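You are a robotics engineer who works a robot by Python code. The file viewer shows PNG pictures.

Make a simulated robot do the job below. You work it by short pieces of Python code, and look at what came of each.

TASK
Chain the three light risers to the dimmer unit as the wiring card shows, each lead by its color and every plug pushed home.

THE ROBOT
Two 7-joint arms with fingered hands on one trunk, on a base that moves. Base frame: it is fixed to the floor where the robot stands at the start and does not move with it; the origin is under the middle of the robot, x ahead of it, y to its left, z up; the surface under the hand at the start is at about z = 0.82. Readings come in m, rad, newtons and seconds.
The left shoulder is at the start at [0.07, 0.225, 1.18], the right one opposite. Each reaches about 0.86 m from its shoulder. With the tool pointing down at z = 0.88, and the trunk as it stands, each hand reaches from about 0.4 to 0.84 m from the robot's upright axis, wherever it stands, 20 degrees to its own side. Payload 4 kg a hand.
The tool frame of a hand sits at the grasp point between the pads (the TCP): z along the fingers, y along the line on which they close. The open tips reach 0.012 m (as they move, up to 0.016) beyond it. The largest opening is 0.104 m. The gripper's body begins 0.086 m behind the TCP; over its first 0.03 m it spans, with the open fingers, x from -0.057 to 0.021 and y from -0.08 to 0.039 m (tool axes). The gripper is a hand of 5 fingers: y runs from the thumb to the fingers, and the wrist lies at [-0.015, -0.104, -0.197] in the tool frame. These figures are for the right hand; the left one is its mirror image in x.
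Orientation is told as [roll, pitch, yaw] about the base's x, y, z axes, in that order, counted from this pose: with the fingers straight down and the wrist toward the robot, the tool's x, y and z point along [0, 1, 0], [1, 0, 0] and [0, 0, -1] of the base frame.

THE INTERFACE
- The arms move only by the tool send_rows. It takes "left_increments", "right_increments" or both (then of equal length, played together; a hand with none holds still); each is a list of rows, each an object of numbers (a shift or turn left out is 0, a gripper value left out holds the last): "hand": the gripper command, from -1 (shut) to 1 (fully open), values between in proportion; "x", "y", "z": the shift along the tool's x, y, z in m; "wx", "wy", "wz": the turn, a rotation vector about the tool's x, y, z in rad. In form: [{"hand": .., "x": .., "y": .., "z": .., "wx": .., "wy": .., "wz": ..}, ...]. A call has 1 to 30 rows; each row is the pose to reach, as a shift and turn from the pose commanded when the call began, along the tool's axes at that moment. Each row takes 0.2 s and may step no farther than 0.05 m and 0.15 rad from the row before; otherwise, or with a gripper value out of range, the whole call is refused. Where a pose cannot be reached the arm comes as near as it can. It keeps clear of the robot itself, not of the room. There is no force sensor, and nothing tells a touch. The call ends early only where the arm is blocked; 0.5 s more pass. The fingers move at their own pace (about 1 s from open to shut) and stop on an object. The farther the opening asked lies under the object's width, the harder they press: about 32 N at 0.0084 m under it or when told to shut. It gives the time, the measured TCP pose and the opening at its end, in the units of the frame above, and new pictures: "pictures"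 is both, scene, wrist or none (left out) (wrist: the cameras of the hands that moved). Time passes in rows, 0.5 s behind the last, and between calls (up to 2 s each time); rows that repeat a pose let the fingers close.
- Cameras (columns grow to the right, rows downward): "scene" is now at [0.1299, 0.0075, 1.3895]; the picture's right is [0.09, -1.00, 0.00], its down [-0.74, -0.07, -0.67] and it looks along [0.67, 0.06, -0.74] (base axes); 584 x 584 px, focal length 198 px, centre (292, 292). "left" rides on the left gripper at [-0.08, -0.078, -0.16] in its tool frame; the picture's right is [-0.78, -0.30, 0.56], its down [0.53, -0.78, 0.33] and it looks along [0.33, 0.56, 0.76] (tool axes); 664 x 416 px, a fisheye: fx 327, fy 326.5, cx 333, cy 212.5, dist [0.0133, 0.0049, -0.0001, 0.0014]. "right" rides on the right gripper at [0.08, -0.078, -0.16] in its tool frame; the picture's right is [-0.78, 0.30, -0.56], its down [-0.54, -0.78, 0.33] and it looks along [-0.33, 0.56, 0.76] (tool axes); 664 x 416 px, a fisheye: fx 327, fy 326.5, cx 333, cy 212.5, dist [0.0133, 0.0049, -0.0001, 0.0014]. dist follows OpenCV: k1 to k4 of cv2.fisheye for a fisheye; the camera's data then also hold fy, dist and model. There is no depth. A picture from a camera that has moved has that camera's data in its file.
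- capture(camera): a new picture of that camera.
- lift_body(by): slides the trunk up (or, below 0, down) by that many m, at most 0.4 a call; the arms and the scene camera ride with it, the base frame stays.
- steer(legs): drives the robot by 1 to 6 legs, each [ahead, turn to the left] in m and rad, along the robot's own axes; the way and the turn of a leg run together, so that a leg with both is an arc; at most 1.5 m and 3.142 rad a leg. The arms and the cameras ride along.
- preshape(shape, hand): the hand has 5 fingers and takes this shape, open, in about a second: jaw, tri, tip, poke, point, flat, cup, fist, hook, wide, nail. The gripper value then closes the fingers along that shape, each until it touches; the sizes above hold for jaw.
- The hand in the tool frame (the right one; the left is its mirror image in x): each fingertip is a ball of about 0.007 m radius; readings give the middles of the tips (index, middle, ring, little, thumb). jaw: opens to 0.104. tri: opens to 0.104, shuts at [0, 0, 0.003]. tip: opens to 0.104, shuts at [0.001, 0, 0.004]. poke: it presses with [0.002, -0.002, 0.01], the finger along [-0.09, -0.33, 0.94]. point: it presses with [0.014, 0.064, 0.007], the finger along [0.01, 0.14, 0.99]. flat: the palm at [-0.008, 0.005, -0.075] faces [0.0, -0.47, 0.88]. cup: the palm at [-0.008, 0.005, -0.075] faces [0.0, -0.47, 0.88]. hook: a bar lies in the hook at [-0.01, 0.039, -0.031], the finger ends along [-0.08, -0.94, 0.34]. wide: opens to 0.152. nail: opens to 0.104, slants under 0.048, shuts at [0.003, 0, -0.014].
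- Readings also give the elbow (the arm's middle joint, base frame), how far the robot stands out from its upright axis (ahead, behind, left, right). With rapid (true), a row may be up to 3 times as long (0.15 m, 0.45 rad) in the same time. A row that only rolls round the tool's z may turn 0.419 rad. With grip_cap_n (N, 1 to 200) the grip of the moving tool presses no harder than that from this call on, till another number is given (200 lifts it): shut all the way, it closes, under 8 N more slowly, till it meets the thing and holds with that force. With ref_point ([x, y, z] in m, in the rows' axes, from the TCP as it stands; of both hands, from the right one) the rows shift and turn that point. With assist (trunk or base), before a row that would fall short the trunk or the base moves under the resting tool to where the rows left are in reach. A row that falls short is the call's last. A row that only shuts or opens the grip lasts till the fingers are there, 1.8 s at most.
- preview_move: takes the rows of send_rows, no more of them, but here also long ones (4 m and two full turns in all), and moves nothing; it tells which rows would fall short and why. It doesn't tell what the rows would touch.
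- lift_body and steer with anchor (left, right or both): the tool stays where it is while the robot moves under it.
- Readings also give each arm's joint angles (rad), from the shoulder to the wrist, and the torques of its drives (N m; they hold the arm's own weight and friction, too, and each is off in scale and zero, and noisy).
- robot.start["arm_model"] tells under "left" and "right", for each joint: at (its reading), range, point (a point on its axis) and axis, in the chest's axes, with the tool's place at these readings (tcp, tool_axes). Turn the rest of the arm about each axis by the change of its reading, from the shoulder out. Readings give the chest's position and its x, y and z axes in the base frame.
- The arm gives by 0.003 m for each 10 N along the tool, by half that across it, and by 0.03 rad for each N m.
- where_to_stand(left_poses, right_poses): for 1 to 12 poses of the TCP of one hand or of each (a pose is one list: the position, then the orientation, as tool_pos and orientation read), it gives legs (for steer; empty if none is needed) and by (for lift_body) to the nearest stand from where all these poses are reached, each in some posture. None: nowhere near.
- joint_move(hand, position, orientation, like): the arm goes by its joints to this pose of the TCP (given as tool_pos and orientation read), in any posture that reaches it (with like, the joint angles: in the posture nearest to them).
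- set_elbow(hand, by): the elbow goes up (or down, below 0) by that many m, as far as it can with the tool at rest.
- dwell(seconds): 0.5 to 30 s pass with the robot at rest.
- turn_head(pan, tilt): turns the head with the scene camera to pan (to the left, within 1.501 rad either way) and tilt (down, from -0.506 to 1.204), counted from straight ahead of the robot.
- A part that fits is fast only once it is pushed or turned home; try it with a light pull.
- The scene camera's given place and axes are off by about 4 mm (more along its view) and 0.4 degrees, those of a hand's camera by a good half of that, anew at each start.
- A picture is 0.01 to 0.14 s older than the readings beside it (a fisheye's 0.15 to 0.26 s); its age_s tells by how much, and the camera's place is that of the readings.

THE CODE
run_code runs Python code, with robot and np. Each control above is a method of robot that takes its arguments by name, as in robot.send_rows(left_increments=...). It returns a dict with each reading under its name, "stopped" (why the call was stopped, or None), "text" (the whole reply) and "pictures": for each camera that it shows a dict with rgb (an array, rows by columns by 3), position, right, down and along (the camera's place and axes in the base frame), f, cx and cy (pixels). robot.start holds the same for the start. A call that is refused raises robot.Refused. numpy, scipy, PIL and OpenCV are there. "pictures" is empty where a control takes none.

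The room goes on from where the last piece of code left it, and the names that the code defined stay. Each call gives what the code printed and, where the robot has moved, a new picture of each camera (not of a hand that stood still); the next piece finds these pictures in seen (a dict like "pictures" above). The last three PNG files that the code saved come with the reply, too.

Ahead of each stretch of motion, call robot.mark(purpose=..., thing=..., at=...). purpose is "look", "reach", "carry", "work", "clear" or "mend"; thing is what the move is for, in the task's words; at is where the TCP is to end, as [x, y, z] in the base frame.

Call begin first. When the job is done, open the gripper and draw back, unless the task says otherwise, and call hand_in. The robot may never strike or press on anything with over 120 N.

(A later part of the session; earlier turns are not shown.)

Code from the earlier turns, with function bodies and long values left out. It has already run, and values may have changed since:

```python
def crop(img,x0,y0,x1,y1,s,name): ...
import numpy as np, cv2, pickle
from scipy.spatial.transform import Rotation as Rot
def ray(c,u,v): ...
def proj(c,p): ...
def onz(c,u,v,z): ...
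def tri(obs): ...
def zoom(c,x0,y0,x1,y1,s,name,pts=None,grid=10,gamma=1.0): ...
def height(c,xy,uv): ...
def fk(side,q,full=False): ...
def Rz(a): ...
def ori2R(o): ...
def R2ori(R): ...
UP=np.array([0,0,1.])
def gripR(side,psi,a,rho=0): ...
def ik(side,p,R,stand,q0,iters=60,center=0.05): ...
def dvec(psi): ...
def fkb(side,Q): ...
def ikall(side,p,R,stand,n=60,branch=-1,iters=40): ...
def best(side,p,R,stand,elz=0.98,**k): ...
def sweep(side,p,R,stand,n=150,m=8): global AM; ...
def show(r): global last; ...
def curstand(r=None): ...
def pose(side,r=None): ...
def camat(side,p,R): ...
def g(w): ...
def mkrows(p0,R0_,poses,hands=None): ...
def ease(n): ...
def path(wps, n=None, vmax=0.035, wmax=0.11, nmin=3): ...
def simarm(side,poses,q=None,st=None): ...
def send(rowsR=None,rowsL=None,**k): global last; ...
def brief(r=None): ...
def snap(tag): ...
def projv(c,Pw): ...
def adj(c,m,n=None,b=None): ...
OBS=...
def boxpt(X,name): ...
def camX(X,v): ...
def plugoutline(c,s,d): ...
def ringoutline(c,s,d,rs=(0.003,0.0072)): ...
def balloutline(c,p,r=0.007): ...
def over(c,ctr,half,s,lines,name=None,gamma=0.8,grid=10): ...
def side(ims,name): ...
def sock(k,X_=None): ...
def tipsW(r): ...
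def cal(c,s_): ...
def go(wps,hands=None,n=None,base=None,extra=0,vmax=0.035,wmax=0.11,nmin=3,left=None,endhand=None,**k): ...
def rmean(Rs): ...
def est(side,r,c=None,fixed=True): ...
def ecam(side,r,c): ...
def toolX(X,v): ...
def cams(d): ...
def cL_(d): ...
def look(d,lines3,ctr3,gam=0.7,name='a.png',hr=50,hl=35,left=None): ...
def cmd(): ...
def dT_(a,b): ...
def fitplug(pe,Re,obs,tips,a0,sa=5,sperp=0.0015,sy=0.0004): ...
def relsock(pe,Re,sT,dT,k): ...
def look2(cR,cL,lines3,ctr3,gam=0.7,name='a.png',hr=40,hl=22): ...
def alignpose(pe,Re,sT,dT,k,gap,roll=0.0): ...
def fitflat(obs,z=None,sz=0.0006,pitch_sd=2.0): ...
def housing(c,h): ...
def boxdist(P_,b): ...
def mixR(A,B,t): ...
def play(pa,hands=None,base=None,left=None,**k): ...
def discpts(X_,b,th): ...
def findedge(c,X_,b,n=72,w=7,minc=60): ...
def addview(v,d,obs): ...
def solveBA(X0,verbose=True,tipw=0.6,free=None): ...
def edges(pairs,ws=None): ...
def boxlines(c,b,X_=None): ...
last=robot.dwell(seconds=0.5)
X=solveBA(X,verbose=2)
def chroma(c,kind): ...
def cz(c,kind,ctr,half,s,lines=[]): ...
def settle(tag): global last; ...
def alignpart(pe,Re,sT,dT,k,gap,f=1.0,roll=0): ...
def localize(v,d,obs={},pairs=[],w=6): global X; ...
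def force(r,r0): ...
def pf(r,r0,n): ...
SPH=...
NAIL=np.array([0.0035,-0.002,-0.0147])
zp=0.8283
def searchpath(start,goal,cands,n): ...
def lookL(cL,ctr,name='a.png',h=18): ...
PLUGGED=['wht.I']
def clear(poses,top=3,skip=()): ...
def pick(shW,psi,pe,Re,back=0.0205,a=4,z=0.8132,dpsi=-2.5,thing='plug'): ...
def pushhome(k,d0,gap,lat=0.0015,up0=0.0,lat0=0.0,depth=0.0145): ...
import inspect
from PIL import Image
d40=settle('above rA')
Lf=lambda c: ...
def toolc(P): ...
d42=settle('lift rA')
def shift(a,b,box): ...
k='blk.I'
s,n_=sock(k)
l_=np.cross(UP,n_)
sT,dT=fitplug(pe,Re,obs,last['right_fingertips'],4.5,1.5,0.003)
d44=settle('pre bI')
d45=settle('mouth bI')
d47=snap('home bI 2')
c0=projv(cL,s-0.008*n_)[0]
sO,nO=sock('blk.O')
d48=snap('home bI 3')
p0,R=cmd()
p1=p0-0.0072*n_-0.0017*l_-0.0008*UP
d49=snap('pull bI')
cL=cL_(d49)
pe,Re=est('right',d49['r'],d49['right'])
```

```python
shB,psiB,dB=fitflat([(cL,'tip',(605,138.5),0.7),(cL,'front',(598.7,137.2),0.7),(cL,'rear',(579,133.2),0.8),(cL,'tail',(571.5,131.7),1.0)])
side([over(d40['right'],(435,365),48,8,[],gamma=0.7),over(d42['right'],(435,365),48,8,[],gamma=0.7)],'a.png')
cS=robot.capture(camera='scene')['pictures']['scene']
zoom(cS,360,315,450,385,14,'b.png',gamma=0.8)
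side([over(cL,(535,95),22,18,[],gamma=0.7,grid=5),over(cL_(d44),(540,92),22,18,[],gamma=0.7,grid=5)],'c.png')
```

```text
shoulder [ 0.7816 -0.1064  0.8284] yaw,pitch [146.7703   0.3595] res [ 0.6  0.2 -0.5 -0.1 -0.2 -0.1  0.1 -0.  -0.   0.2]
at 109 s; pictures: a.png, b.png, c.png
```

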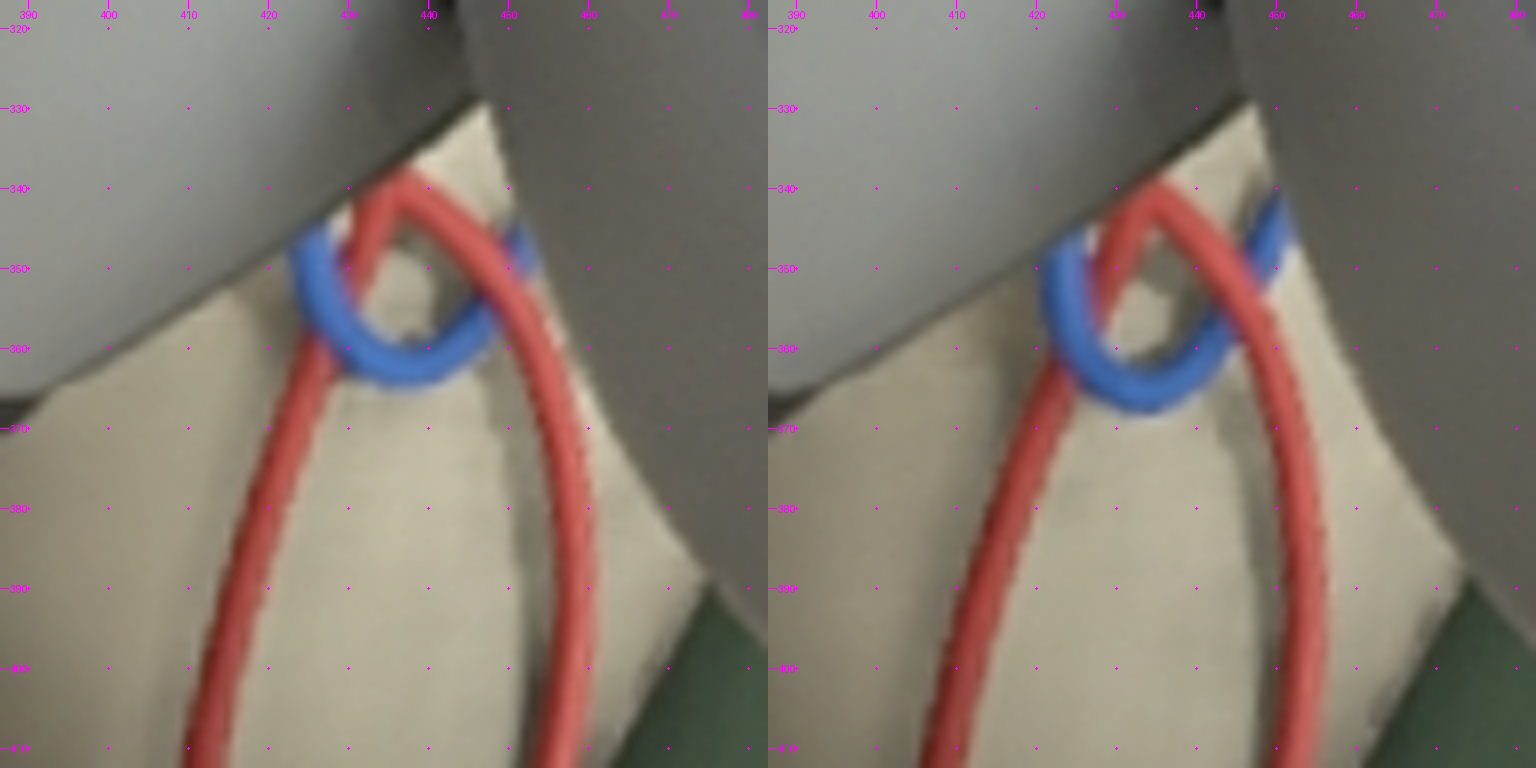

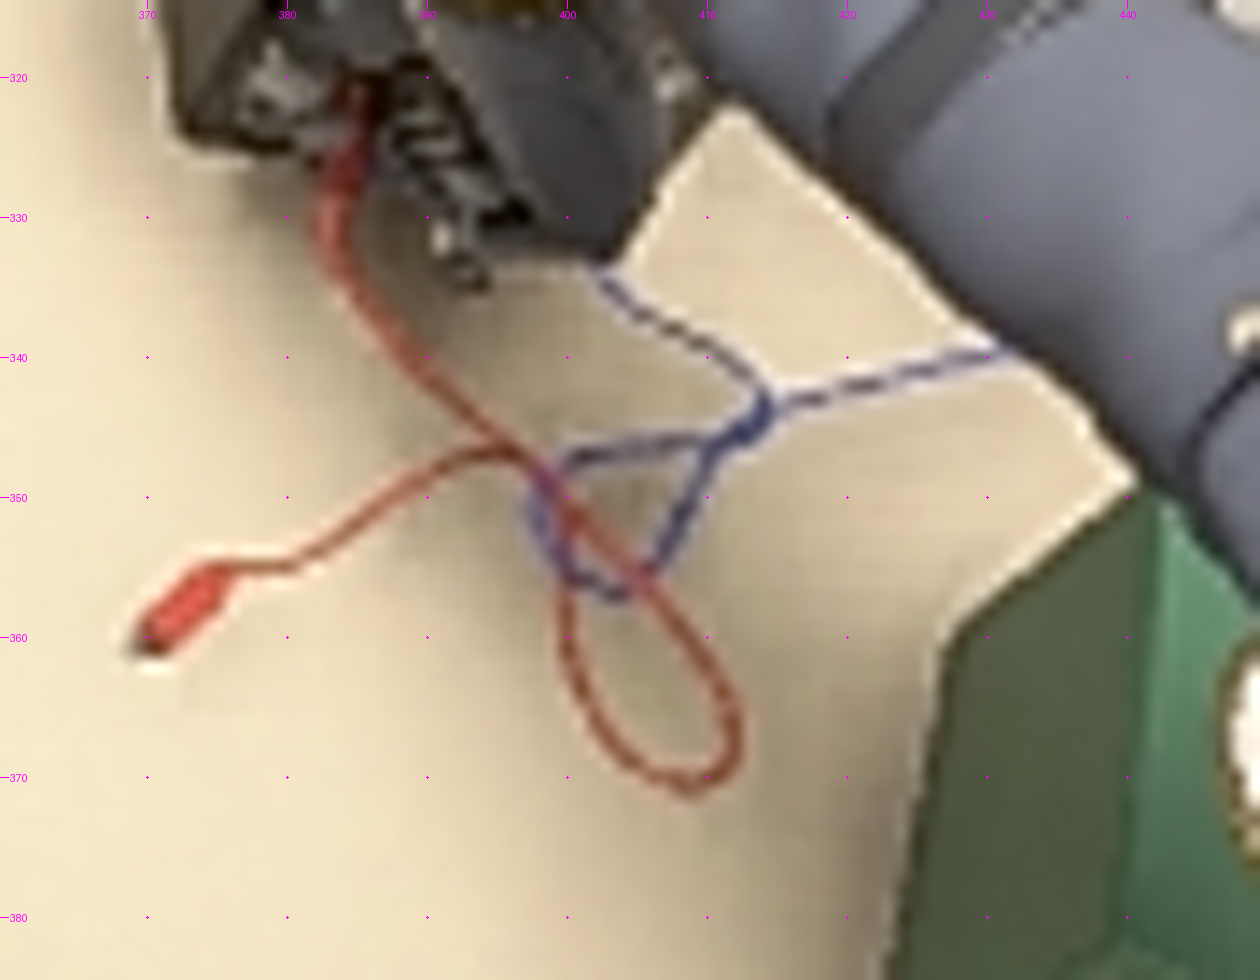

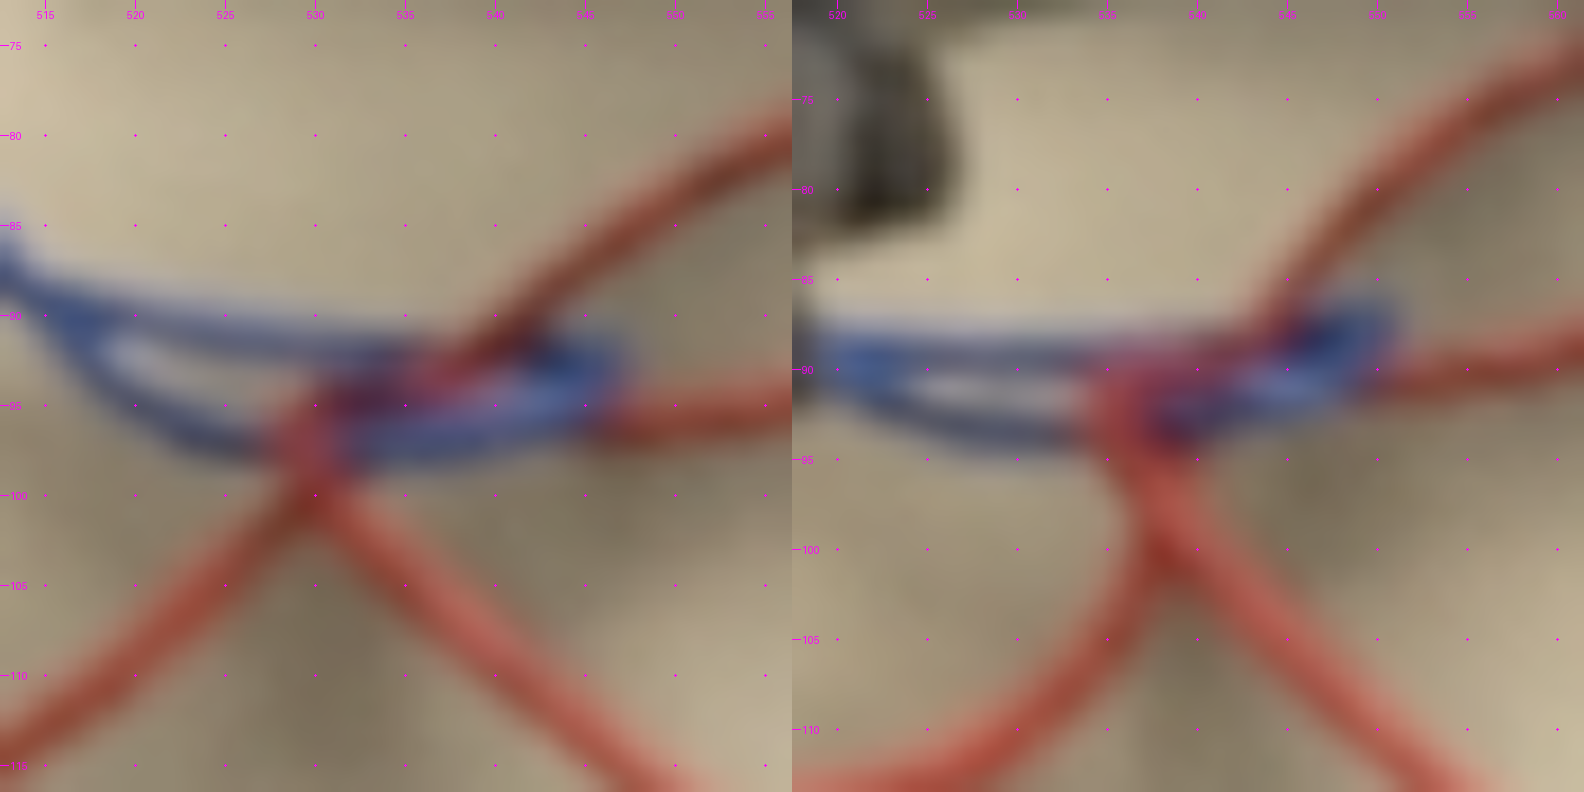

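```python
PLUGGED.append('blk.I') if 'blk.I' not in PLUGGED else None
sTn,dTn=np.array([0.0235,-0.003,-0.0125]),dT_(np.radians(5),np.radians(-3))
pL,RL=pose('left');print(pL,R2ori(RL),last['left_fingertips'],last['left_joint angles'],[ (kk,last[kk]) for kk in last if 'elbow' in kk])
def sphR(p,R):
    C=np.array([s_[1] for s_ in SPH]);return C@R.T+p,np.array([s_[2] for s_ in SPH]),[s_[0] for s_ in SPH]
def sphL(p,R):
    C=[np.array(s_[1])*[-1,1,1] for s_ in SPH[:20]];r=[s_[2] for s_ in SPH[:20]];n=[s_[0] for s_ in SPH[:20]]
    for t in last['left_fingertips']:
        t=np.array(t);b=np.array([t[0],0.03,-0.07]) if t[1]>0 else np.array([0,-0.04,-0.08])
        for u in (0,0.33,0.66,1): C.append(b+(t-b)*u);r.append(0.014);n.append('fing')
    return np.array(C)@R.T+p,np.array(r),n
def lr(pr,pl):
    A,ra,na=sphR(*pr);B,rb,nb=sphL(*pl);D=np.linalg.norm(A[:,None]-B[None],axis=2)-ra[:,None]-rb[None];i,j=np.unravel_index(D.argmin(),D.shape);return round(D.min(),3),na[i],nb[j]
RgB=gripR('right',psiB-2.5,4);pgB=shB-0.0205*dvec(psiB)-RgB@NAIL;pgB[2]=0.8132
qB=simarm('right',path([cmd(),(pgB,RgB)],n=20))[-1];print('pick',np.round(qB[0],2),qB[1:],clear([(pgB,RgB)],4))
for roll in (0,10,20,30):
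    po=[alignpose(pgB,RgB,sTn,dTn,'dim.S',gp,roll) for gp in (0.025,0.002,-0.011)]
    sim=simarm('right',path([(pgB,RgB),po[0],po[2]],n=25),q=qB[0]);q,e,m,el=sim[-1]
    print(roll,clear(po,3),np.round(q,2),round(e,4),round(min(x[2] for x in sim),2),np.round(el,2),lr(po[2],(pL,RL)))
```

```text
[0.9308 0.1325 0.9733] [ 0.001 -0.403 -0.996] [[-0.0063, 0.0579, 0.0038], [0.0107, 0.059, 0.0046], [0.0274, 0.0601, 0.0005], [0.0426, 0.0564, -0.0181], [-0.0005, -0.0593, 0.0028]] [0.925, 0.066, -0.813, 0.777, 1.574, -0.855, -1.159] [('left_elbow', [0.5443, 0.3439, 1.1525]), ('right_elbow', [0.651, -0.2671, 1.156])]
pick [ 1.07  0.98 -1.95  1.49  1.67 -0.14 -0.36] (np.float64(1.7184844599354623e-10), np.float64(0.6154576579311857), array([ 0.6255, -0.3804,  1.2352])) [('table', (0.0115, 'rng')), ('blk.I', (0.046, 'palm')), ('grn', (0.0573, 'wrist')), ('dim', (0.0682, 'idx'))]
0 [('dim', (0.0091, 'thb2')), ('table', (0.0454, 'rng')), ('blk.I', (0.1969, 'idx'))] [ 0.38 -0.2  -0.5   1.18 -0.61 -1.95  2.13] 0.0 0.0 [ 0.51 -0.06  1.05] (np.float64(0.025), 'wrist', 'cam')
10 [('dim', (0.0091, 'thb2')), ('table', (0.0411, 'rng')), ('blk.I', (0.1935, 'idx'))] [ 0.39 -0.05 -0.61  1.32 -0.27 -1.95  2.23] 0.0 0.0 [ 0.53 -0.11  1.04] (np.float64(0.035), 'wrist', 'cam')
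20 [('dim', (0.0071, 'mcp')), ('table', (0.0363, 'rng')), ('blk', (0.1885, 'mcp'))] [ 0.44  0.12 -0.73  1.43  0.09 -1.9   2.37] 0.0 0.06 [ 0.55 -0.16  1.05] (np.float64(0.053), 'cam', 'mcp')
30 [('dim', (0.0045, 'mcp')), ('table', (0.0312, 'idx')), ('blk', (0.1717, 'cam'))] [ 0.47  0.26 -0.8   1.51  0.36 -1.76  2.46] 0.0 0.2 [ 0.57 -0.2   1.06] (np.float64(0.068), 'cam', 'mcp')
at 109 s; pictures: none, as the robot has not moved
```

```python
s,n_=sock('blk.I');l_=np.cross(UP,n_)
p0,R0c=cmd()
up1=(p0-0.024*R0c[:,2]-0.005*n_,R0c)
goal=(pgB+0.014*UP,RgB)
print(goal[0],R2ori(RgB),clear([goal],5))
cands=[]
for bx in (0.03,0.05,0.07):
  for dz in (0.01,0.025):
    for t in (0.08,0.18,0.3):
      for dl in (0.0,0.02):
        w1=(up1[0]-bx*n_+dz*UP+dl*l_,mixR(R0c,RgB,t))
        w2=(pgB+0.045*UP+np.array([0.005,0.0,0]),mixR(R0c,RgB,0.9))
        cands.append([w1,w2])
pa=searchpath(up1,goal,cands,23)
print(clear(pa,6))
for (q,e,m,el),(p,R) in list(zip(simarm('right',pa),pa))[::2]: print(np.round(p,3),np.round(q,2),round(e,4),round(m,2),np.round(el,2))
r=robot.preview_move(right_increments=mkrows(p0,R0c,[up1]+pa));print(r['text'][:800])
print(max((Rot.from_matrix(pa[i][1].T@pa[i+1][1])).magnitude() for i in range(len(pa)-1)))
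```

```text
[ 0.802  -0.1174  0.8272] [0.0698 0.     0.9472] [('table', (0.0255, 'rng')), ('blk.I', (0.0478, 'lit')), ('dim', (0.0682, 'idx')), ('grn', (0.0682, 'wrist')), ('blk', (0.083, 'palm'))]
('blk.I', (0.0229, 'ttip')) [array([ 0.874 , -0.1565,  0.8824]), array([ 0.807 , -0.1174,  0.8582])]
[('blk.I', (0.0229, 'ttip')), ('table', (0.0255, 'rng')), ('blk', (0.0276, 'mcp')), ('blk.O', (0.0278, 'idx')), ('dim', (0.0682, 'idx')), ('grn', (0.0682, 'wrist'))]
[ 0.908 -0.15   0.876] [ 0.82  0.67 -1.03  1.22  0.77 -1.53  2.17] 0.0 0.48 [ 0.64 -0.3   1.16]
[ 0.874 -0.157  0.882] [ 0.75  0.79 -1.06  1.46  0.76 -1.51  2.16] 0.0 0.5 [ 0.62 -0.34  1.17]
[ 0.861 -0.156  0.882] [ 0.73  0.86 -1.09  1.56  0.72 -1.43  2.06] 0.0 0.58 [ 0.61 -0.36  1.17]
[ 0.848 -0.152  0.882] [ 0.7   0.92 -1.13  1.65  0.67 -1.32  1.93] 0.0 0.69 [ 0.6  -0.38  1.18]
[ 0.837 -0.146  0.88 ] [ 0.69  0.97 -1.17  1.72  0.62 -1.19  1.77] 0.0 0.79 [ 0.59 -0.39  1.19]
[ 0.829 -0.138  0.878] [ 0.68  1.02 -1.22  1.76  0.58 -1.03  1.58] 0.0 0.75 [ 0.58 -0.4   1.2 ]
[ 0.822 -0.13   0.874] [ 0.68  1.05 -1.26  1.77  0.58 -0.87  1.36] 0.0 0.74 [ 0.58 -0.41  1.2 ]
[ 0.817 -0.124  0.87 ] [ 0.71  1.07 -1.32  1.75  0.63 -0.7   1.1 ] 0.0 0.76 [ 0.58 -0.41  1.21]
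[ 0.813 -0.119  0.865] [ 0.76  1.08 -1.4   1.72  0.74 -0.54  0.81] 0.0 0.79 [ 0.58 -0.41  1.22]
[ 0.808 -0.117  0.859] [ 0.83  1.09 -1.51  1.68  0.93 -0.42  0.48] 0.0 0.84 [ 0.59 -0.41  1.22]
[ 0.804 -0.117  0.845] [ 0.91  1.07 -1.64  1.61  1.19 -0.31  0.11] 0.0 0.9 [ 0.6  -0.4   1.23]
[ 0.802 -0.117  0.827] [ 0.93  1.03 -1.72  1.54  1.5  -0.25 -0.27] 0.0 0.85 [ 0.61 -0.39  1.22]
every row is in reach
right fingertips at the last pose, as now bent (base frame): [[0.806, -0.109, 0.841], [0.812, -0.126, 0.886], [0.825, -0.137, 0.892], [0.834, -0.146, 0.896], [0.795, -0.125, 0.843]]
0.13792901590401105
at 109 s; pictures: scene
```

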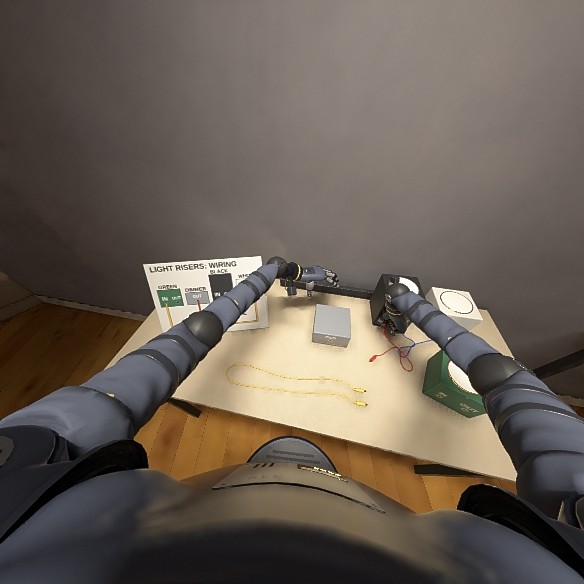

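```python
robot.mark(purpose='clear',thing='red plug in black riser IN',at=[float(x) for x in up1[0]])
pr=p0+0.0007*n_-0.0003*UP
play([(pr,R0c),(pr,R0c),(pr+0.45*(up1[0]-pr),R0c),up1],hands=[g(0.03)]*4)
robot.mark(purpose='reach',thing='red lead, second plug',at=[float(x) for x in pgB])
hands=[None]*len(pa);hands[8]=g(0.022)
play(pa,hands=hands)
d50=settle('above rB')
cR=cams(d50)[0];cL=cL_(d50)
pe,Re=est('right',d50['r'],d50['right'])
look2(cR,cL,lambda c:plugoutline(c,shB,dB),shB-0.013*dB,hr=60,hl=30,gam=0.9)
Image.fromarray(d50['left']['rgb']).resize((1328,832),Image.LANCZOS).save('b.png')
```

```text
rows 4 err mm [-0.4 -0.7  0.8] mrad [ 5.2 -3.4 -6.5]
t 111.0 stop None p [0.9228, -0.1481, 0.8732] o [0.026, 0.359, -1.496] w 0.0303
  q [0.845, 0.618, -1.019, 1.115, 0.764, -1.529, 2.171] tau [15.76, 5.56, 4.51, 2.87, -0.14, -0.3, -0.06] el [0.6472, -0.2854, 1.1574] chest [0.2698, 0.0331, 1.3376]
  tips [0.0017, 0.0235, -0.0127] [0.0021, -0.0231, -0.015]
rows 23 err mm [ 1.2  0.8 -0.2] mrad [-0.5 -0.7 -8.2]
t 116.1 stop None p [0.8032, -0.1166, 0.827] o [0.069, 0.0, 0.939] w 0.022
  q [0.949, 1.026, -1.737, 1.538, 1.473, -0.243, -0.239] tau [11.25, 6.85, 5.39, 1.32, 0.24, 0.71, -0.04] el [0.6061, -0.3961, 1.2229] chest [0.2711, 0.032, 1.3368]
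  tips [0.0026, 0.0189, -0.0133] [0.0014, -0.0184, -0.0148]
at 117 s; pictures: scene, right, a.png, b.png
```

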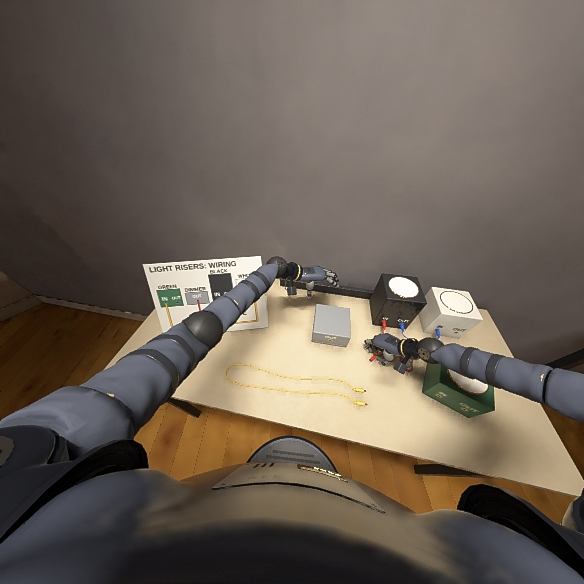

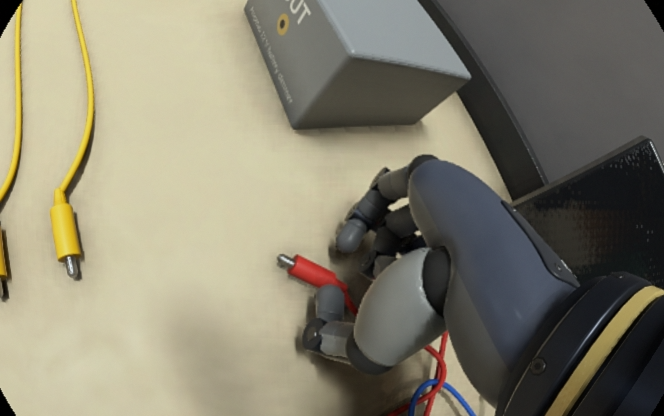

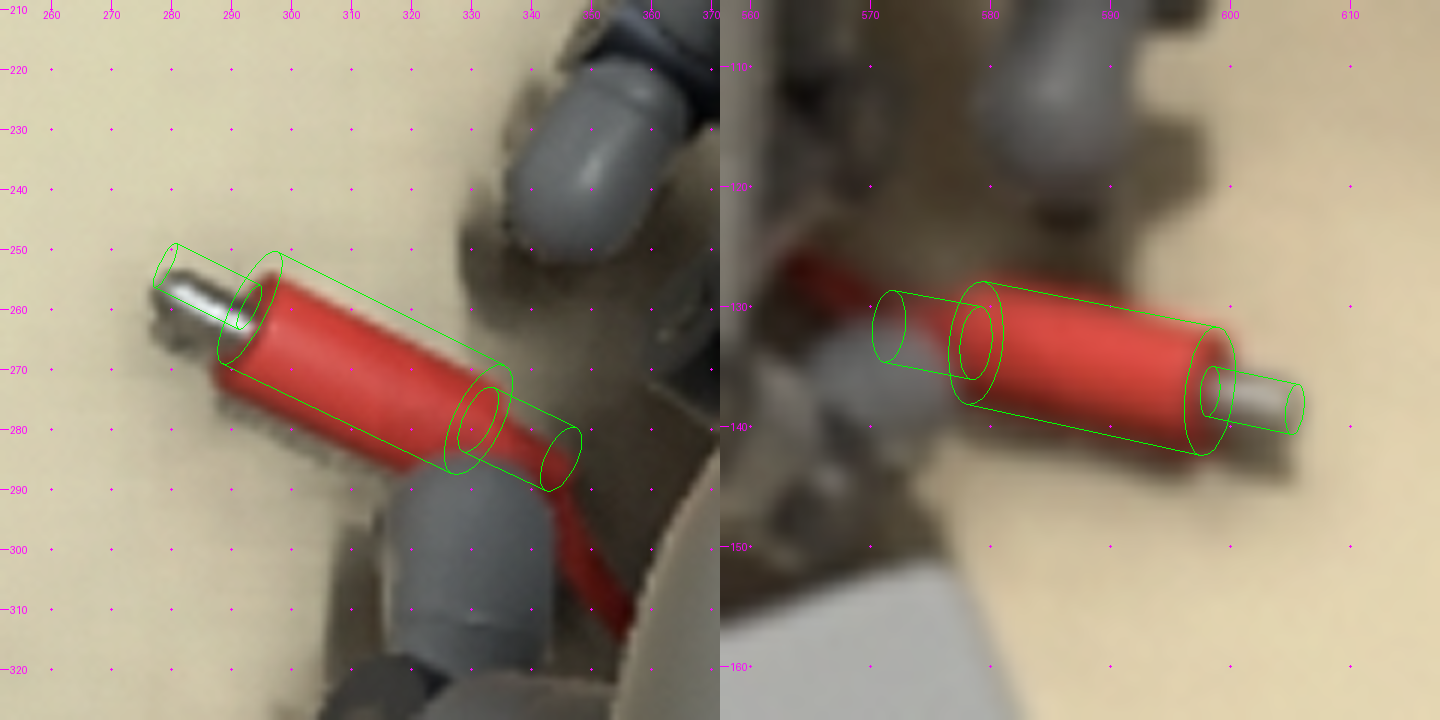

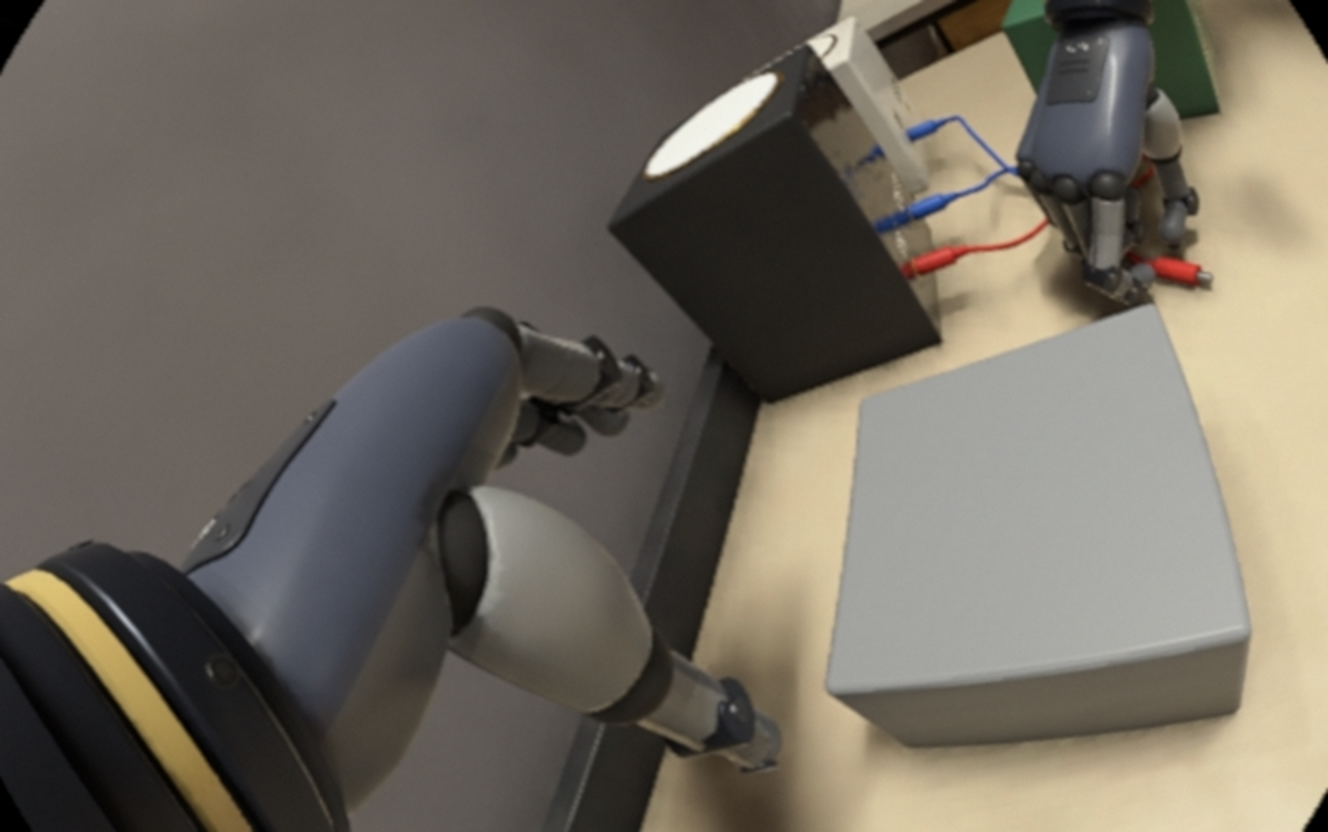

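```python
shB,psiB,dB=fitflat([(cL,'tip',(605,138.5),1.5),(cL,'front',(598.7,137.2),1.5),(cL,'rear',(579,133.2),1.5),(cR,'tip',(278,256.3),0.7),(cR,'front',(292.3,263),0.5),(cR,'tail',(343.5,288),1.0),(cR,'rear',(331,281.7),0.8)])
robot.mark(purpose='reach',thing='red lead, second plug',at=[float(x) for x in pgB])
pg,Rg=pick(shB,psiB,pe,Re)
w=last['right_opening'] if 'right_opening' in last else None
print([kk for kk in last if 'open' in kk or 'width' in kk])
tips=np.array(last['right_fingertips']);wd=np.linalg.norm(tips[0]-tips[4]);print(wd)
if 0.019<wd<0.025:
    s,n_=sock('dim.S');l_=np.cross(UP,n_)
    robot.mark(purpose='carry',thing='red plug to dimmer OUT',at=[float(x) for x in s-0.022*n_-0.013*UP])
    play([(pg+UP*z,Rg) for z in (0.005,0.011,0.016)],grip_cap_n=18)
d51=settle('lift rB')
cR=cams(d51)[0];cL=cL_(d51)
pe,Re=est('right',d51['r'],d51['right'])
look2(cR,cL,lambda c:plugoutline(c,pe+Re@sTn,Re@dTn),pe+Re@(sTn-0.013*dTn),hr=45,hl=24,gam=0.8)
```

```text
shoulder [ 0.7809 -0.1081  0.8279] yaw,pitch [146.8093   0.1383] res [ 0.5 -0.5  0.  -0.6  0.2 -0.6  0.3 -0.3 -0.1  0.1  1.   0.1 -0.6 -0.2
 -0.7  0.1]
clear [('table', (0.0115, 'rng')), ('blk.I', (0.0463, 'palm')), ('grn', (0.0561, 'wrist'))]
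rows 9 err mm [-0.7 -0.6  1.4] mrad [ 2.6 -1.6  6.1]
t 119.8 stop None p [0.8005, -0.1197, 0.8146] o [0.07, -0.003, 0.954] w 0.0054
  q [0.916, 1.007, -1.723, 1.494, 1.59, -0.232, -0.382] tau [11.77, 7.01, 5.13, 1.84, 0.18, 0.53, -0.03] el [0.6056, -0.3901, 1.2167] chest [0.2711, 0.0321, 1.3368]
  tips [0.0034, 0.0087, -0.0131] [0.0013, -0.0129, -0.0153]
['left_width', 'right_width']
0.02181306947680679
rows 3 err mm [ 1.  -0.9  0.1] mrad [ 2.6 -1.6  6.1]
t 121.0 stop None p [0.8022, -0.12, 0.8293] o [0.07, -0.003, 0.954] w 0.0039
  q [0.97, 1.035, -1.763, 1.539, 1.546, -0.241, -0.314] tau [11.66, 6.7, 5.29, 1.7, 0.27, 0.54, -0.05] el [0.609, -0.396, 1.2314] chest [0.2712, 0.0321, 1.337]
  tips [0.0037, 0.0079, -0.013] [0.0034, -0.012, -0.015]
at 121 s; pictures: scene, right, a.png
```

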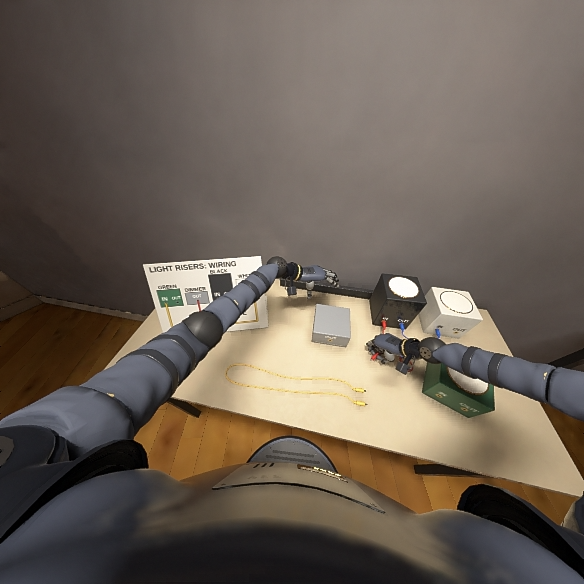

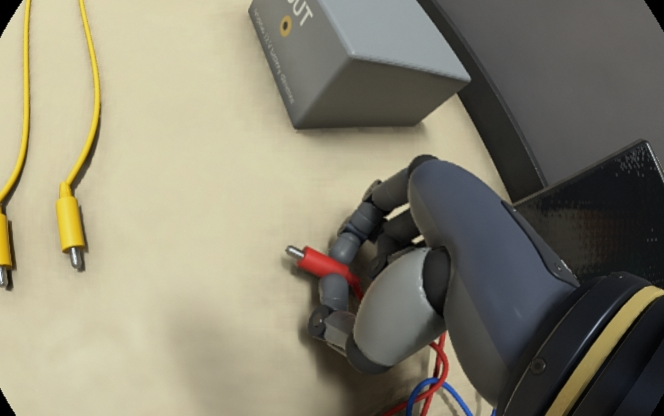

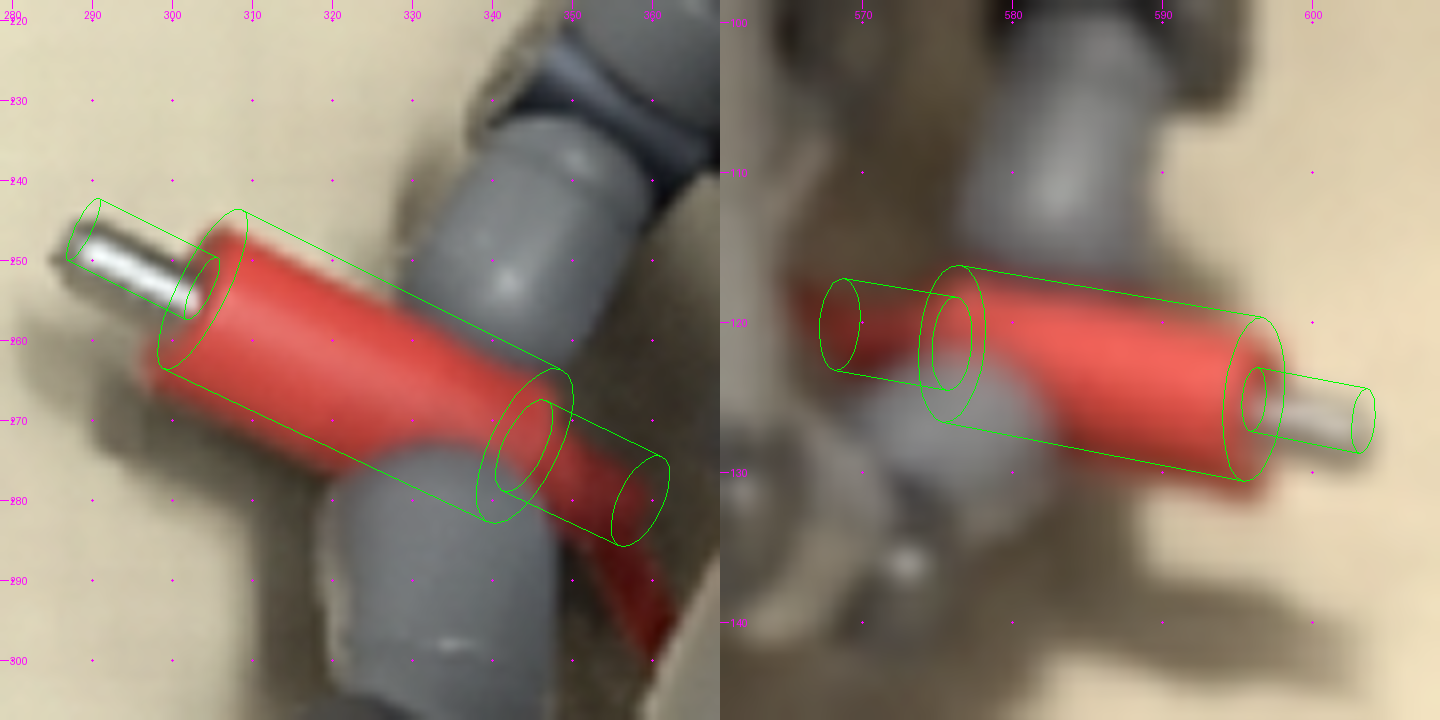

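```python
obs=[(cR,'tip',(287,248),0.7),(cR,'front',(301.5,255.5),0.5),(cR,'rear',(343,275.5),1.0),(cR,'tail',(355.5,281.5),1.2),(cL,'tip',(603.5,127.6),0.8),(cL,'front',(596.2,126.3),0.8),(cL,'rear',(576.5,122.3),1.0)]
sT,dT=fitplug(pe,Re,obs,last['right_fingertips'],4.5,2.5,0.002)
k='dim.S';s,n_=sock(k);l_=np.cross(UP,n_)
ims=[]
for d in (d40,d42,d50,d51):
    c=cams(d)[0];print(d['tag'],projv(c,s))
    ims.append(over(c,np.clip(projv(c,s)[0],22,600),20,11,ringoutline(c,s,n_,(0.003,0.008)),gamma=1.0,grid=5))
side(ims,'a.png')
side([over(cR,(360,110),110,5,boxlines(cR,X,'dim') if 'X' in inspect.signature(boxlines).parameters else boxlines(cR,'dim'),gamma=0.9)],'b.png')
print({v:OBS[v] for v in ('R1','R2')})
```

```text
shoulder [ 0.0233 -0.0035 -0.0104] pitch,yaw [ 5.1141 -3.1552] sd [0.26 0.26 0.49] [1.3 0.8] res [ 0.1  0.2  0.7 -0.2 -1.1 -0.8  0.8 -0.   0.4  0.2  0.5  0.1 -0.   0.3
 -0.8  0.9  0.2] grip behind 0.02 off [-0.0002 -0.0003  0.0018]
above rA [[74.689  32.6744]]
lift rA [[72.7394 33.6455]]
above rB [[282.9376  22.9419]]
lift rB [[286.0255  24.067 ]]
{'R1': {'dim.tbl': (169.3, 186), 'dim.tbr': (230.6, 233), 'dim.tfl': (120.8, 247.3), 'dim.tfr': (189.4, 297.2), 'blk.bfl': (262.3, 279.3), 'blk.bfr': (314.5, 312), 'blk.tbl': (333.3, 199.5), 'blk.I': (283, 285.6), 'blk.O': (310.3, 303), 'grn.tbl': (341, 378), 'b1': (244.3, 317), 'b2': (262, 323), 'r1': (190, 349.8), 'r2': (208.4, 341), 'y1': (173, 391), 'y2': (163, 411.3)}, 'R2': {'blk.I': (226.6, 200.1), 'blk.O': (274.4, 151.7), 'wht.I': (347.3, 89.2), 'wht.O': (374, 68), 'blk.bfl': (209.3, 246.8), 'blk.bfr': (293.1, 157.5), 'blk.tbl': (57.2, 46), 'wht.bfl': (327.8, 125), 'dim.tbr': (74.5, 303.5), 'dim.bbr': (123.5, 331), 'grn.tbl': (444, 104.3), 'grn.tbr': (512.4, 77.3), 'grn.tfr': (602.3, 155.8), 'grn.tfl':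 (561, 212), 'b1': (286.6, 295), 'b2': (303.6, 256.4), 'r2': (340.5, 384)}}
at 121 s; pictures: a.png, b.png
```

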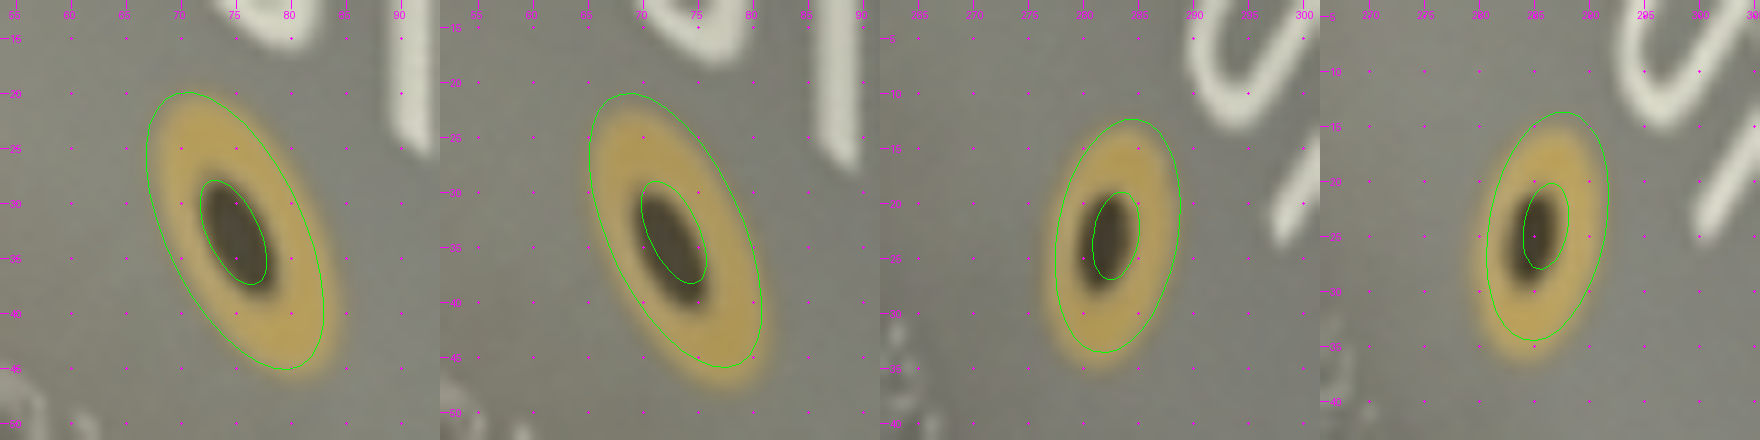

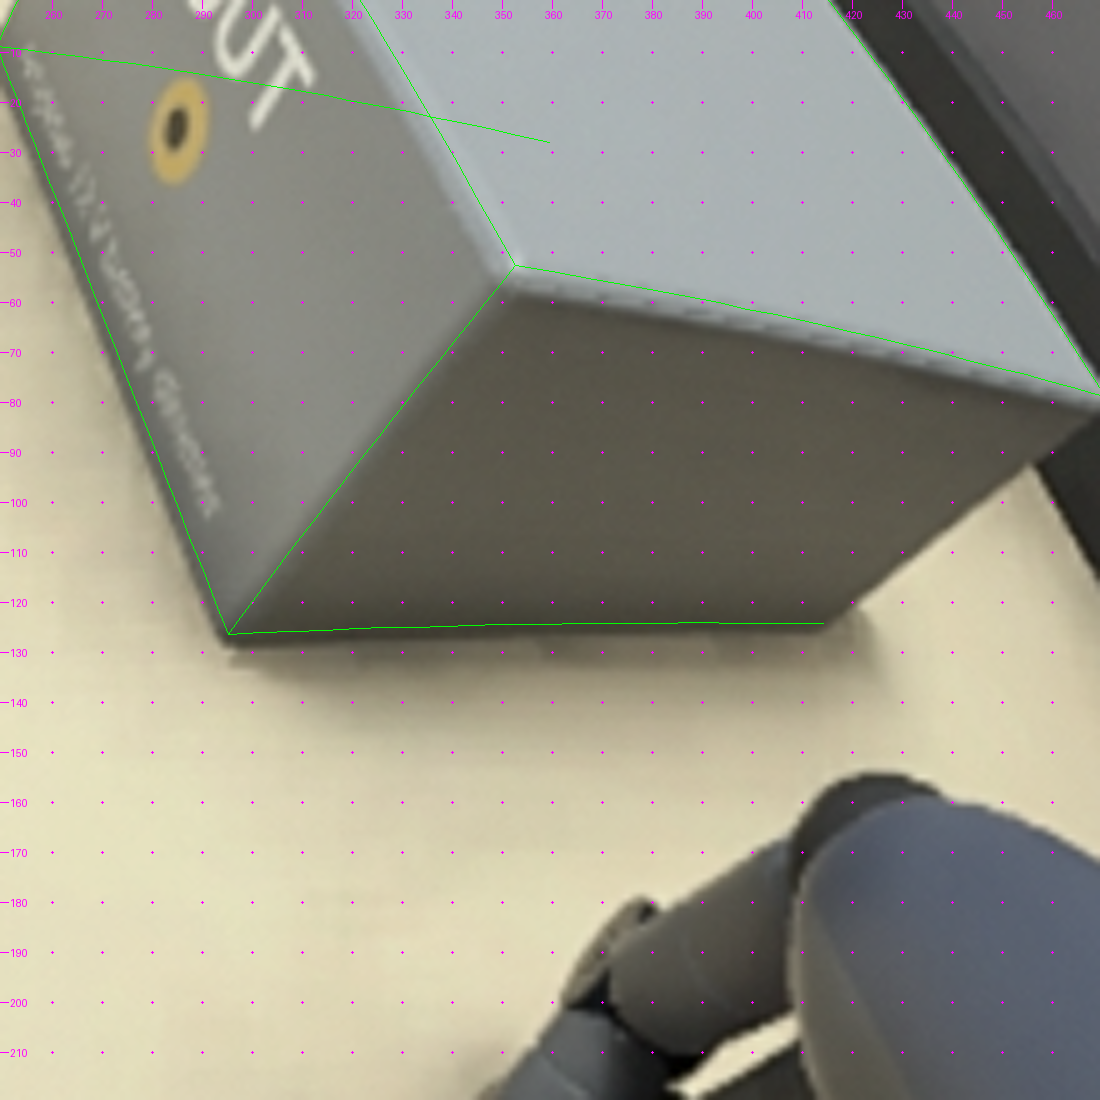

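```python
pe51,Re51=pe,Re
for roll in (20,25,30):
    po=[alignpose(pe,Re,sT,dT,k,gp,0) for gp in (0.02,)]
    po=[alignpose(pe,Re,sT,dT,k,gp,roll) for gp in (0.02,0.002,-0.012)]
    mid=(np.array([0.755,-0.035,0.856]),mixR(Re,po[0][1],0.62))
    pa=path([(pe,Re),mid,po[0],po[2]],n=30)
    sim=simarm('right',pa);q,e,m,el=sim[-1]
    print(roll,clear(pa,3),np.round(q,2),round(e,4),round(min(x[2] for x in sim),2),np.round(el,2),lr(po[2],(pL,RL)))
pL,RL=est('left',d51['r'],d51['left'])
def camfrom(side,p,R):
    c=dict(cams(d51)[0 if side=='right' else 1]);p0,R0=est(side,d51['r'],d51[side]);T=R@R0.T
    c['position']=p+T@(c['position']-p0)
    for kk in ('right','down','along'): c[kk]=T@np.array(c[kk])
    return c
pts={'dim.S':sock('dim.S')[0],'blk.I':sock('blk.I')[0],'wht.O':sock('wht.O')[0],'grn.I':sock('grn.I')[0],'y1':np.array([0.663,-0.085,zp]),'y2':np.array([0.622,-0.09,zp]),'hook':np.array([0.83,-0.19,0.84])}
po=[alignpose(pe,Re,sT,dT,k,gp,27) for gp in (0.02,0.002,-0.012)]
for dp,ori in [((0,0,0),(0,-0.4,-1.0)),((-0.1,0.05,-0.03),(0,-0.4,-1.0)),((-0.13,0.04,-0.03),(0,-0.4,-1.2)),((-0.16,0.04,-0.02),(0,-0.5,-1.3)),((-0.2,0.03,-0.03),(0,-0.5,-1.3))]:
    p=pL+np.array(dp);R=ori2R(np.array(ori));c=camfrom('left',p,R)
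    sim=simarm('left',path([(pL,RL),(p,R)],n=8))
    print(dp,ori,np.round(c['position'],3),{kk:np.round(projv(c,v)[0]).astype(int).tolist() for kk,v in pts.items()},[lr(x,(p,R)) for x in po[::2]],np.round(sim[-1][0],2),round(sim[-1][2],2),np.round(sim[-1][3],2),'lowest',round((sphL(p,R)[0][:,2]-sphL(p,R)[1]).min(),3))
```

```text
20 [('dim', (0.0076, 'mcp')), ('table', (0.0281, 'rng')), ('blk.I', (0.0497, 'lit'))] [ 0.5   0.17 -0.82  1.43  0.19 -1.9   2.45] 0.0 0.07 [ 0.57 -0.17  1.06] (np.float64(0.052), 'cam', 'mcp')
25 [('dim', (0.0056, 'mcp')), ('table', (0.028, 'rng')), ('blk.I', (0.0496, 'lit'))] [ 0.51  0.24 -0.85  1.47  0.32 -1.83  2.5 ] 0.0 0.14 [ 0.57 -0.19  1.06] (np.float64(0.058), 'cam', 'mcp')
30 [('dim', (0.0042, 'mcp')), ('table', (0.0279, 'rng')), ('blk.I', (0.0495, 'lit'))] [ 0.52  0.3  -0.87  1.51  0.43 -1.75  2.52] 0.0 0.22 [ 0.58 -0.21  1.07] (np.float64(0.067), 'cam', 'mcp')
(0, 0, 0) (0, -0.4, -1.0) [0.793 0.197 1.089] {'dim.S': [606, 249], 'blk.I': [457, 134], 'wht.O': [452, 53], 'grn.I': [602, 23], 'y1': [704, 130], 'y2': [736, 120], 'hook': [549, 97]} [(np.float64(0.088), 'cam', 'mcp'), (np.float64(0.059), 'cam', 'mcp')] [ 0.93  0.07 -0.83  0.77  1.59 -0.86 -1.16] 0.47 [0.55 0.34 1.15] lowest 0.934
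(-0.1, 0.05, -0.03) (0, -0.4, -1.0) [0.693 0.247 1.059] {'dim.S': [482, 192], 'blk.I': [393, 116], 'wht.O': [408, 50], 'grn.I': [532, 14], 'y1': [604, 97], 'y2': [636, 86], 'hook': [475, 82]} [(np.float64(0.07), 'cam', 'fing'), (np.float64(0.061), 'cam', 'fing')] [ 0.67  0.39 -0.83  1.3   1.53 -0.81 -1.  ] 0.79 [0.45 0.42 1.1 ] lowest 0.904
(-0.13, 0.04, -0.03) (0, -0.4, -1.2) [0.679 0.263 1.059] {'dim.S': [428, 210], 'blk.I': [341, 152], 'wht.O': [352, 87], 'grn.I': [465, 41], 'y1': [536, 108], 'y2': [565, 94], 'hook': [416, 110]} [(np.float64(0.056), 'cam', 'fing'), (np.float64(0.045), 'thb', 'fing')] [ 0.67  0.38 -0.82  1.29  1.63 -0.98 -1.18] 0.78 [0.45 0.42 1.1 ] lowest 0.904
(-0.16, 0.04, -0.02) (0, -0.5, -1.3) [0.656 0.285 1.056] {'dim.S': [404, 243], 'blk.I': [328, 193], 'wht.O': [341, 132], 'grn.I': [445, 84], 'y1': [507, 143], 'y2': [534, 128], 'hook': [399, 153]} [(np.float64(0.045), 'ring', 'fing'), (np.float64(0.024), 'ring', 'fing')] [ 0.6   0.41 -0.75  1.33  1.76 -1.07 -1.31] 0.81 [0.43 0.43 1.09] lowest 0.909
(-0.2, 0.03, -0.03) (0, -0.5, -1.3) [0.616 0.275 1.046] {'dim.S': [365, 257], 'blk.I': [306, 203], 'wht.O': [325, 139], 'grn.I': [424, 92], 'y1': [478, 155], 'y2': [506, 139], 'hook': [375, 162]} [(np.float64(0.019), 'ring', 'fing'), (np.float64(0.012), 'ring', 'fing')] [ 0.5   0.48 -0.77  1.49  1.73 -1.   -1.27] 0.88 [0.4  0.44 1.08] lowest 0.899
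at 121 s; pictures: none, as the robot has not moved
```

```python
pLn,RLn=pL+np.array([-0.11,0.05,-0.025]),ori2R(np.array([0,-0.45,-1.1]))
c=camfrom('left',pLn,RLn);print(np.round(c['position'],3),{kk:np.round(projv(c,v)[0]).astype(int).tolist() for kk,v in pts.items()})
goal=alignpose(pe,Re,sT,dT,k,0.018,27)
for t,pm in ((0.55,(0.752,-0.03,0.856)),(0.62,(0.748,-0.015,0.856)),(0.7,(0.742,0.0,0.856))):
    mid=(np.array(pm),mixR(Re,goal[1],t));c=camfrom('right',*mid)
    print(t,np.round(c['position'],3),'ahead of face',round((s-c['position'])@n_,3),np.round(projv(c,s)[0]),clear(path([(pe,Re),mid,goal],n=24),2),min(lr(x,(pLn,RLn)) for x in path([(pe,Re),mid,goal],n=24)))
mid=(np.array([0.750,-0.022,0.857]),mixR(Re,goal[1],0.58))
w1=(pe+np.array([-0.012,0.02,0.022]),mixR(Re,goal[1],0.14))
pa=path([(pe,Re),w1,mid],n=15)
print(clear(pa,3))
rl=mkrows(*pose('left'),path([pose('left'),(pLn,RLn)],n=15))
r=robot.preview_move(right_increments=mkrows(pe,Re,pa+path([mid,goal,alignpose(pe,Re,sT,dT,k,-0.016,27)],n=12)));print(r['text'][:300])
r=robot.preview_move(left_increments=rl);print(r['text'][:400])
```

```text
[0.688 0.265 1.058] {'dim.S': [465, 204], 'blk.I': [378, 141], 'wht.O': [391, 78], 'grn.I': [508, 37], 'y1': [578, 108], 'y2': [608, 95], 'hook': [456, 104]}
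0.55 [0.735 0.024 1.041] ahead of face 0.062 [192. 185.] [('dim', (0.0219, 'idx')), ('table', (0.0283, 'rng'))] (np.float64(0.062), 'cam', 'fing')
0.62 [0.747 0.039 1.042] ahead of face 0.048 [204. 201.] [('dim', (0.0213, 'idx')), ('table', (0.0282, 'rng'))] (np.float64(0.062), 'cam', 'fing')
0.7 [0.758 0.051 1.042] ahead of face 0.034 [216. 209.] [('dim', (0.0247, 'idx')), ('table', (0.0282, 'rng'))] (np.float64(0.062), 'cam', 'fing')
[('dim', (0.0221, 'idx')), ('table', (0.0305, 'rng')), ('blk.I', (0.05, 'lit'))]
every row is in reach
right fingertips at the last pose, as now bent (base frame): [[0.782, 0.043, 0.859], [0.768, 0.033, 0.904], [0.751, 0.032, 0.91], [0.739, 0.03, 0.914], [0.779, 0.061, 0.869]]
every row is in reach
left fingertips at the last pose, as now bent (base frame): [[0.837, 0.13, 0.972], [0.853, 0.137, 0.972], [0.868, 0.145, 0.976], [0.877, 0.162, 0.992], [0.795, 0.228, 0.923]]
at 121 s; pictures: scene
```

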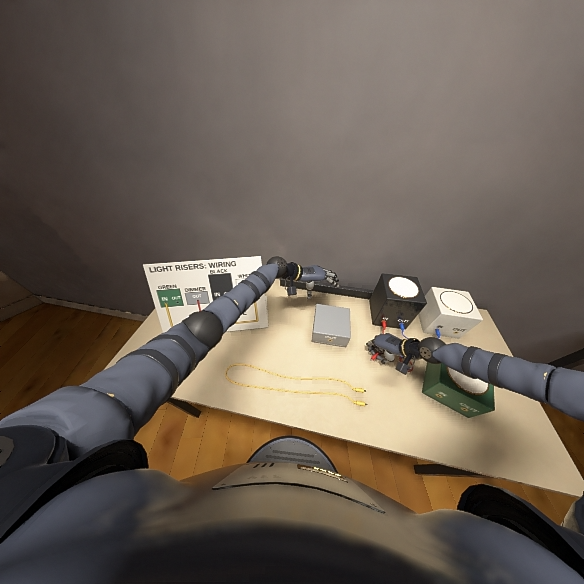

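```python
robot.mark(purpose='carry',thing='red plug to dimmer OUT',at=[float(x) for x in goal[0]])
play(pa,base=(pe,Re),left=[(pLn,RLn)])
d52=settle('mid rB')
cR,cL=cams(d52)
pe,Re=est('right',d52['r'],d52['right'])
a=over(cR,projv(cR,s)[0],24,14,ringoutline(cR,s,n_,(0.003,0.008)),gamma=1.0,grid=5)
b=over(cR,projv(cR,pe+Re@(sT-0.013*dT))[0],48,7,plugoutline(cR,pe+Re@sT,Re@dT),gamma=0.8)
c=over(cL,projv(cL,s)[0],24,14,ringoutline(cL,s,n_,(0.003,0.008)),gamma=1.0,grid=5)
side([a,b,c],'a.png')
cS=robot.capture(camera='scene')['pictures']['scene']
zoom(cS,320,300,450,390,9,'b.png',gamma=0.8)
```

```text
rows 15 err mm [0.  0.1 0.1] mrad [-3.  -3.8 -0.3]
t 124.8 stop None p [0.75, -0.0219, 0.8571] o [0.211, 0.246, -0.415] w 0.0039
  q [0.52, 0.747, -1.157, 1.885, 0.335, -1.337, 1.864] tau [9.96, 4.59, 4.79, 4.47, -0.44, 0.09, 0.01] el [0.5765, -0.339, 1.1193] chest [0.2715, 0.0329, 1.3383]
  tips [0.0037, 0.0079, -0.013] [0.0021, -0.0121, -0.0149]
at 125 s; pictures: scene, right, left, b.png
```

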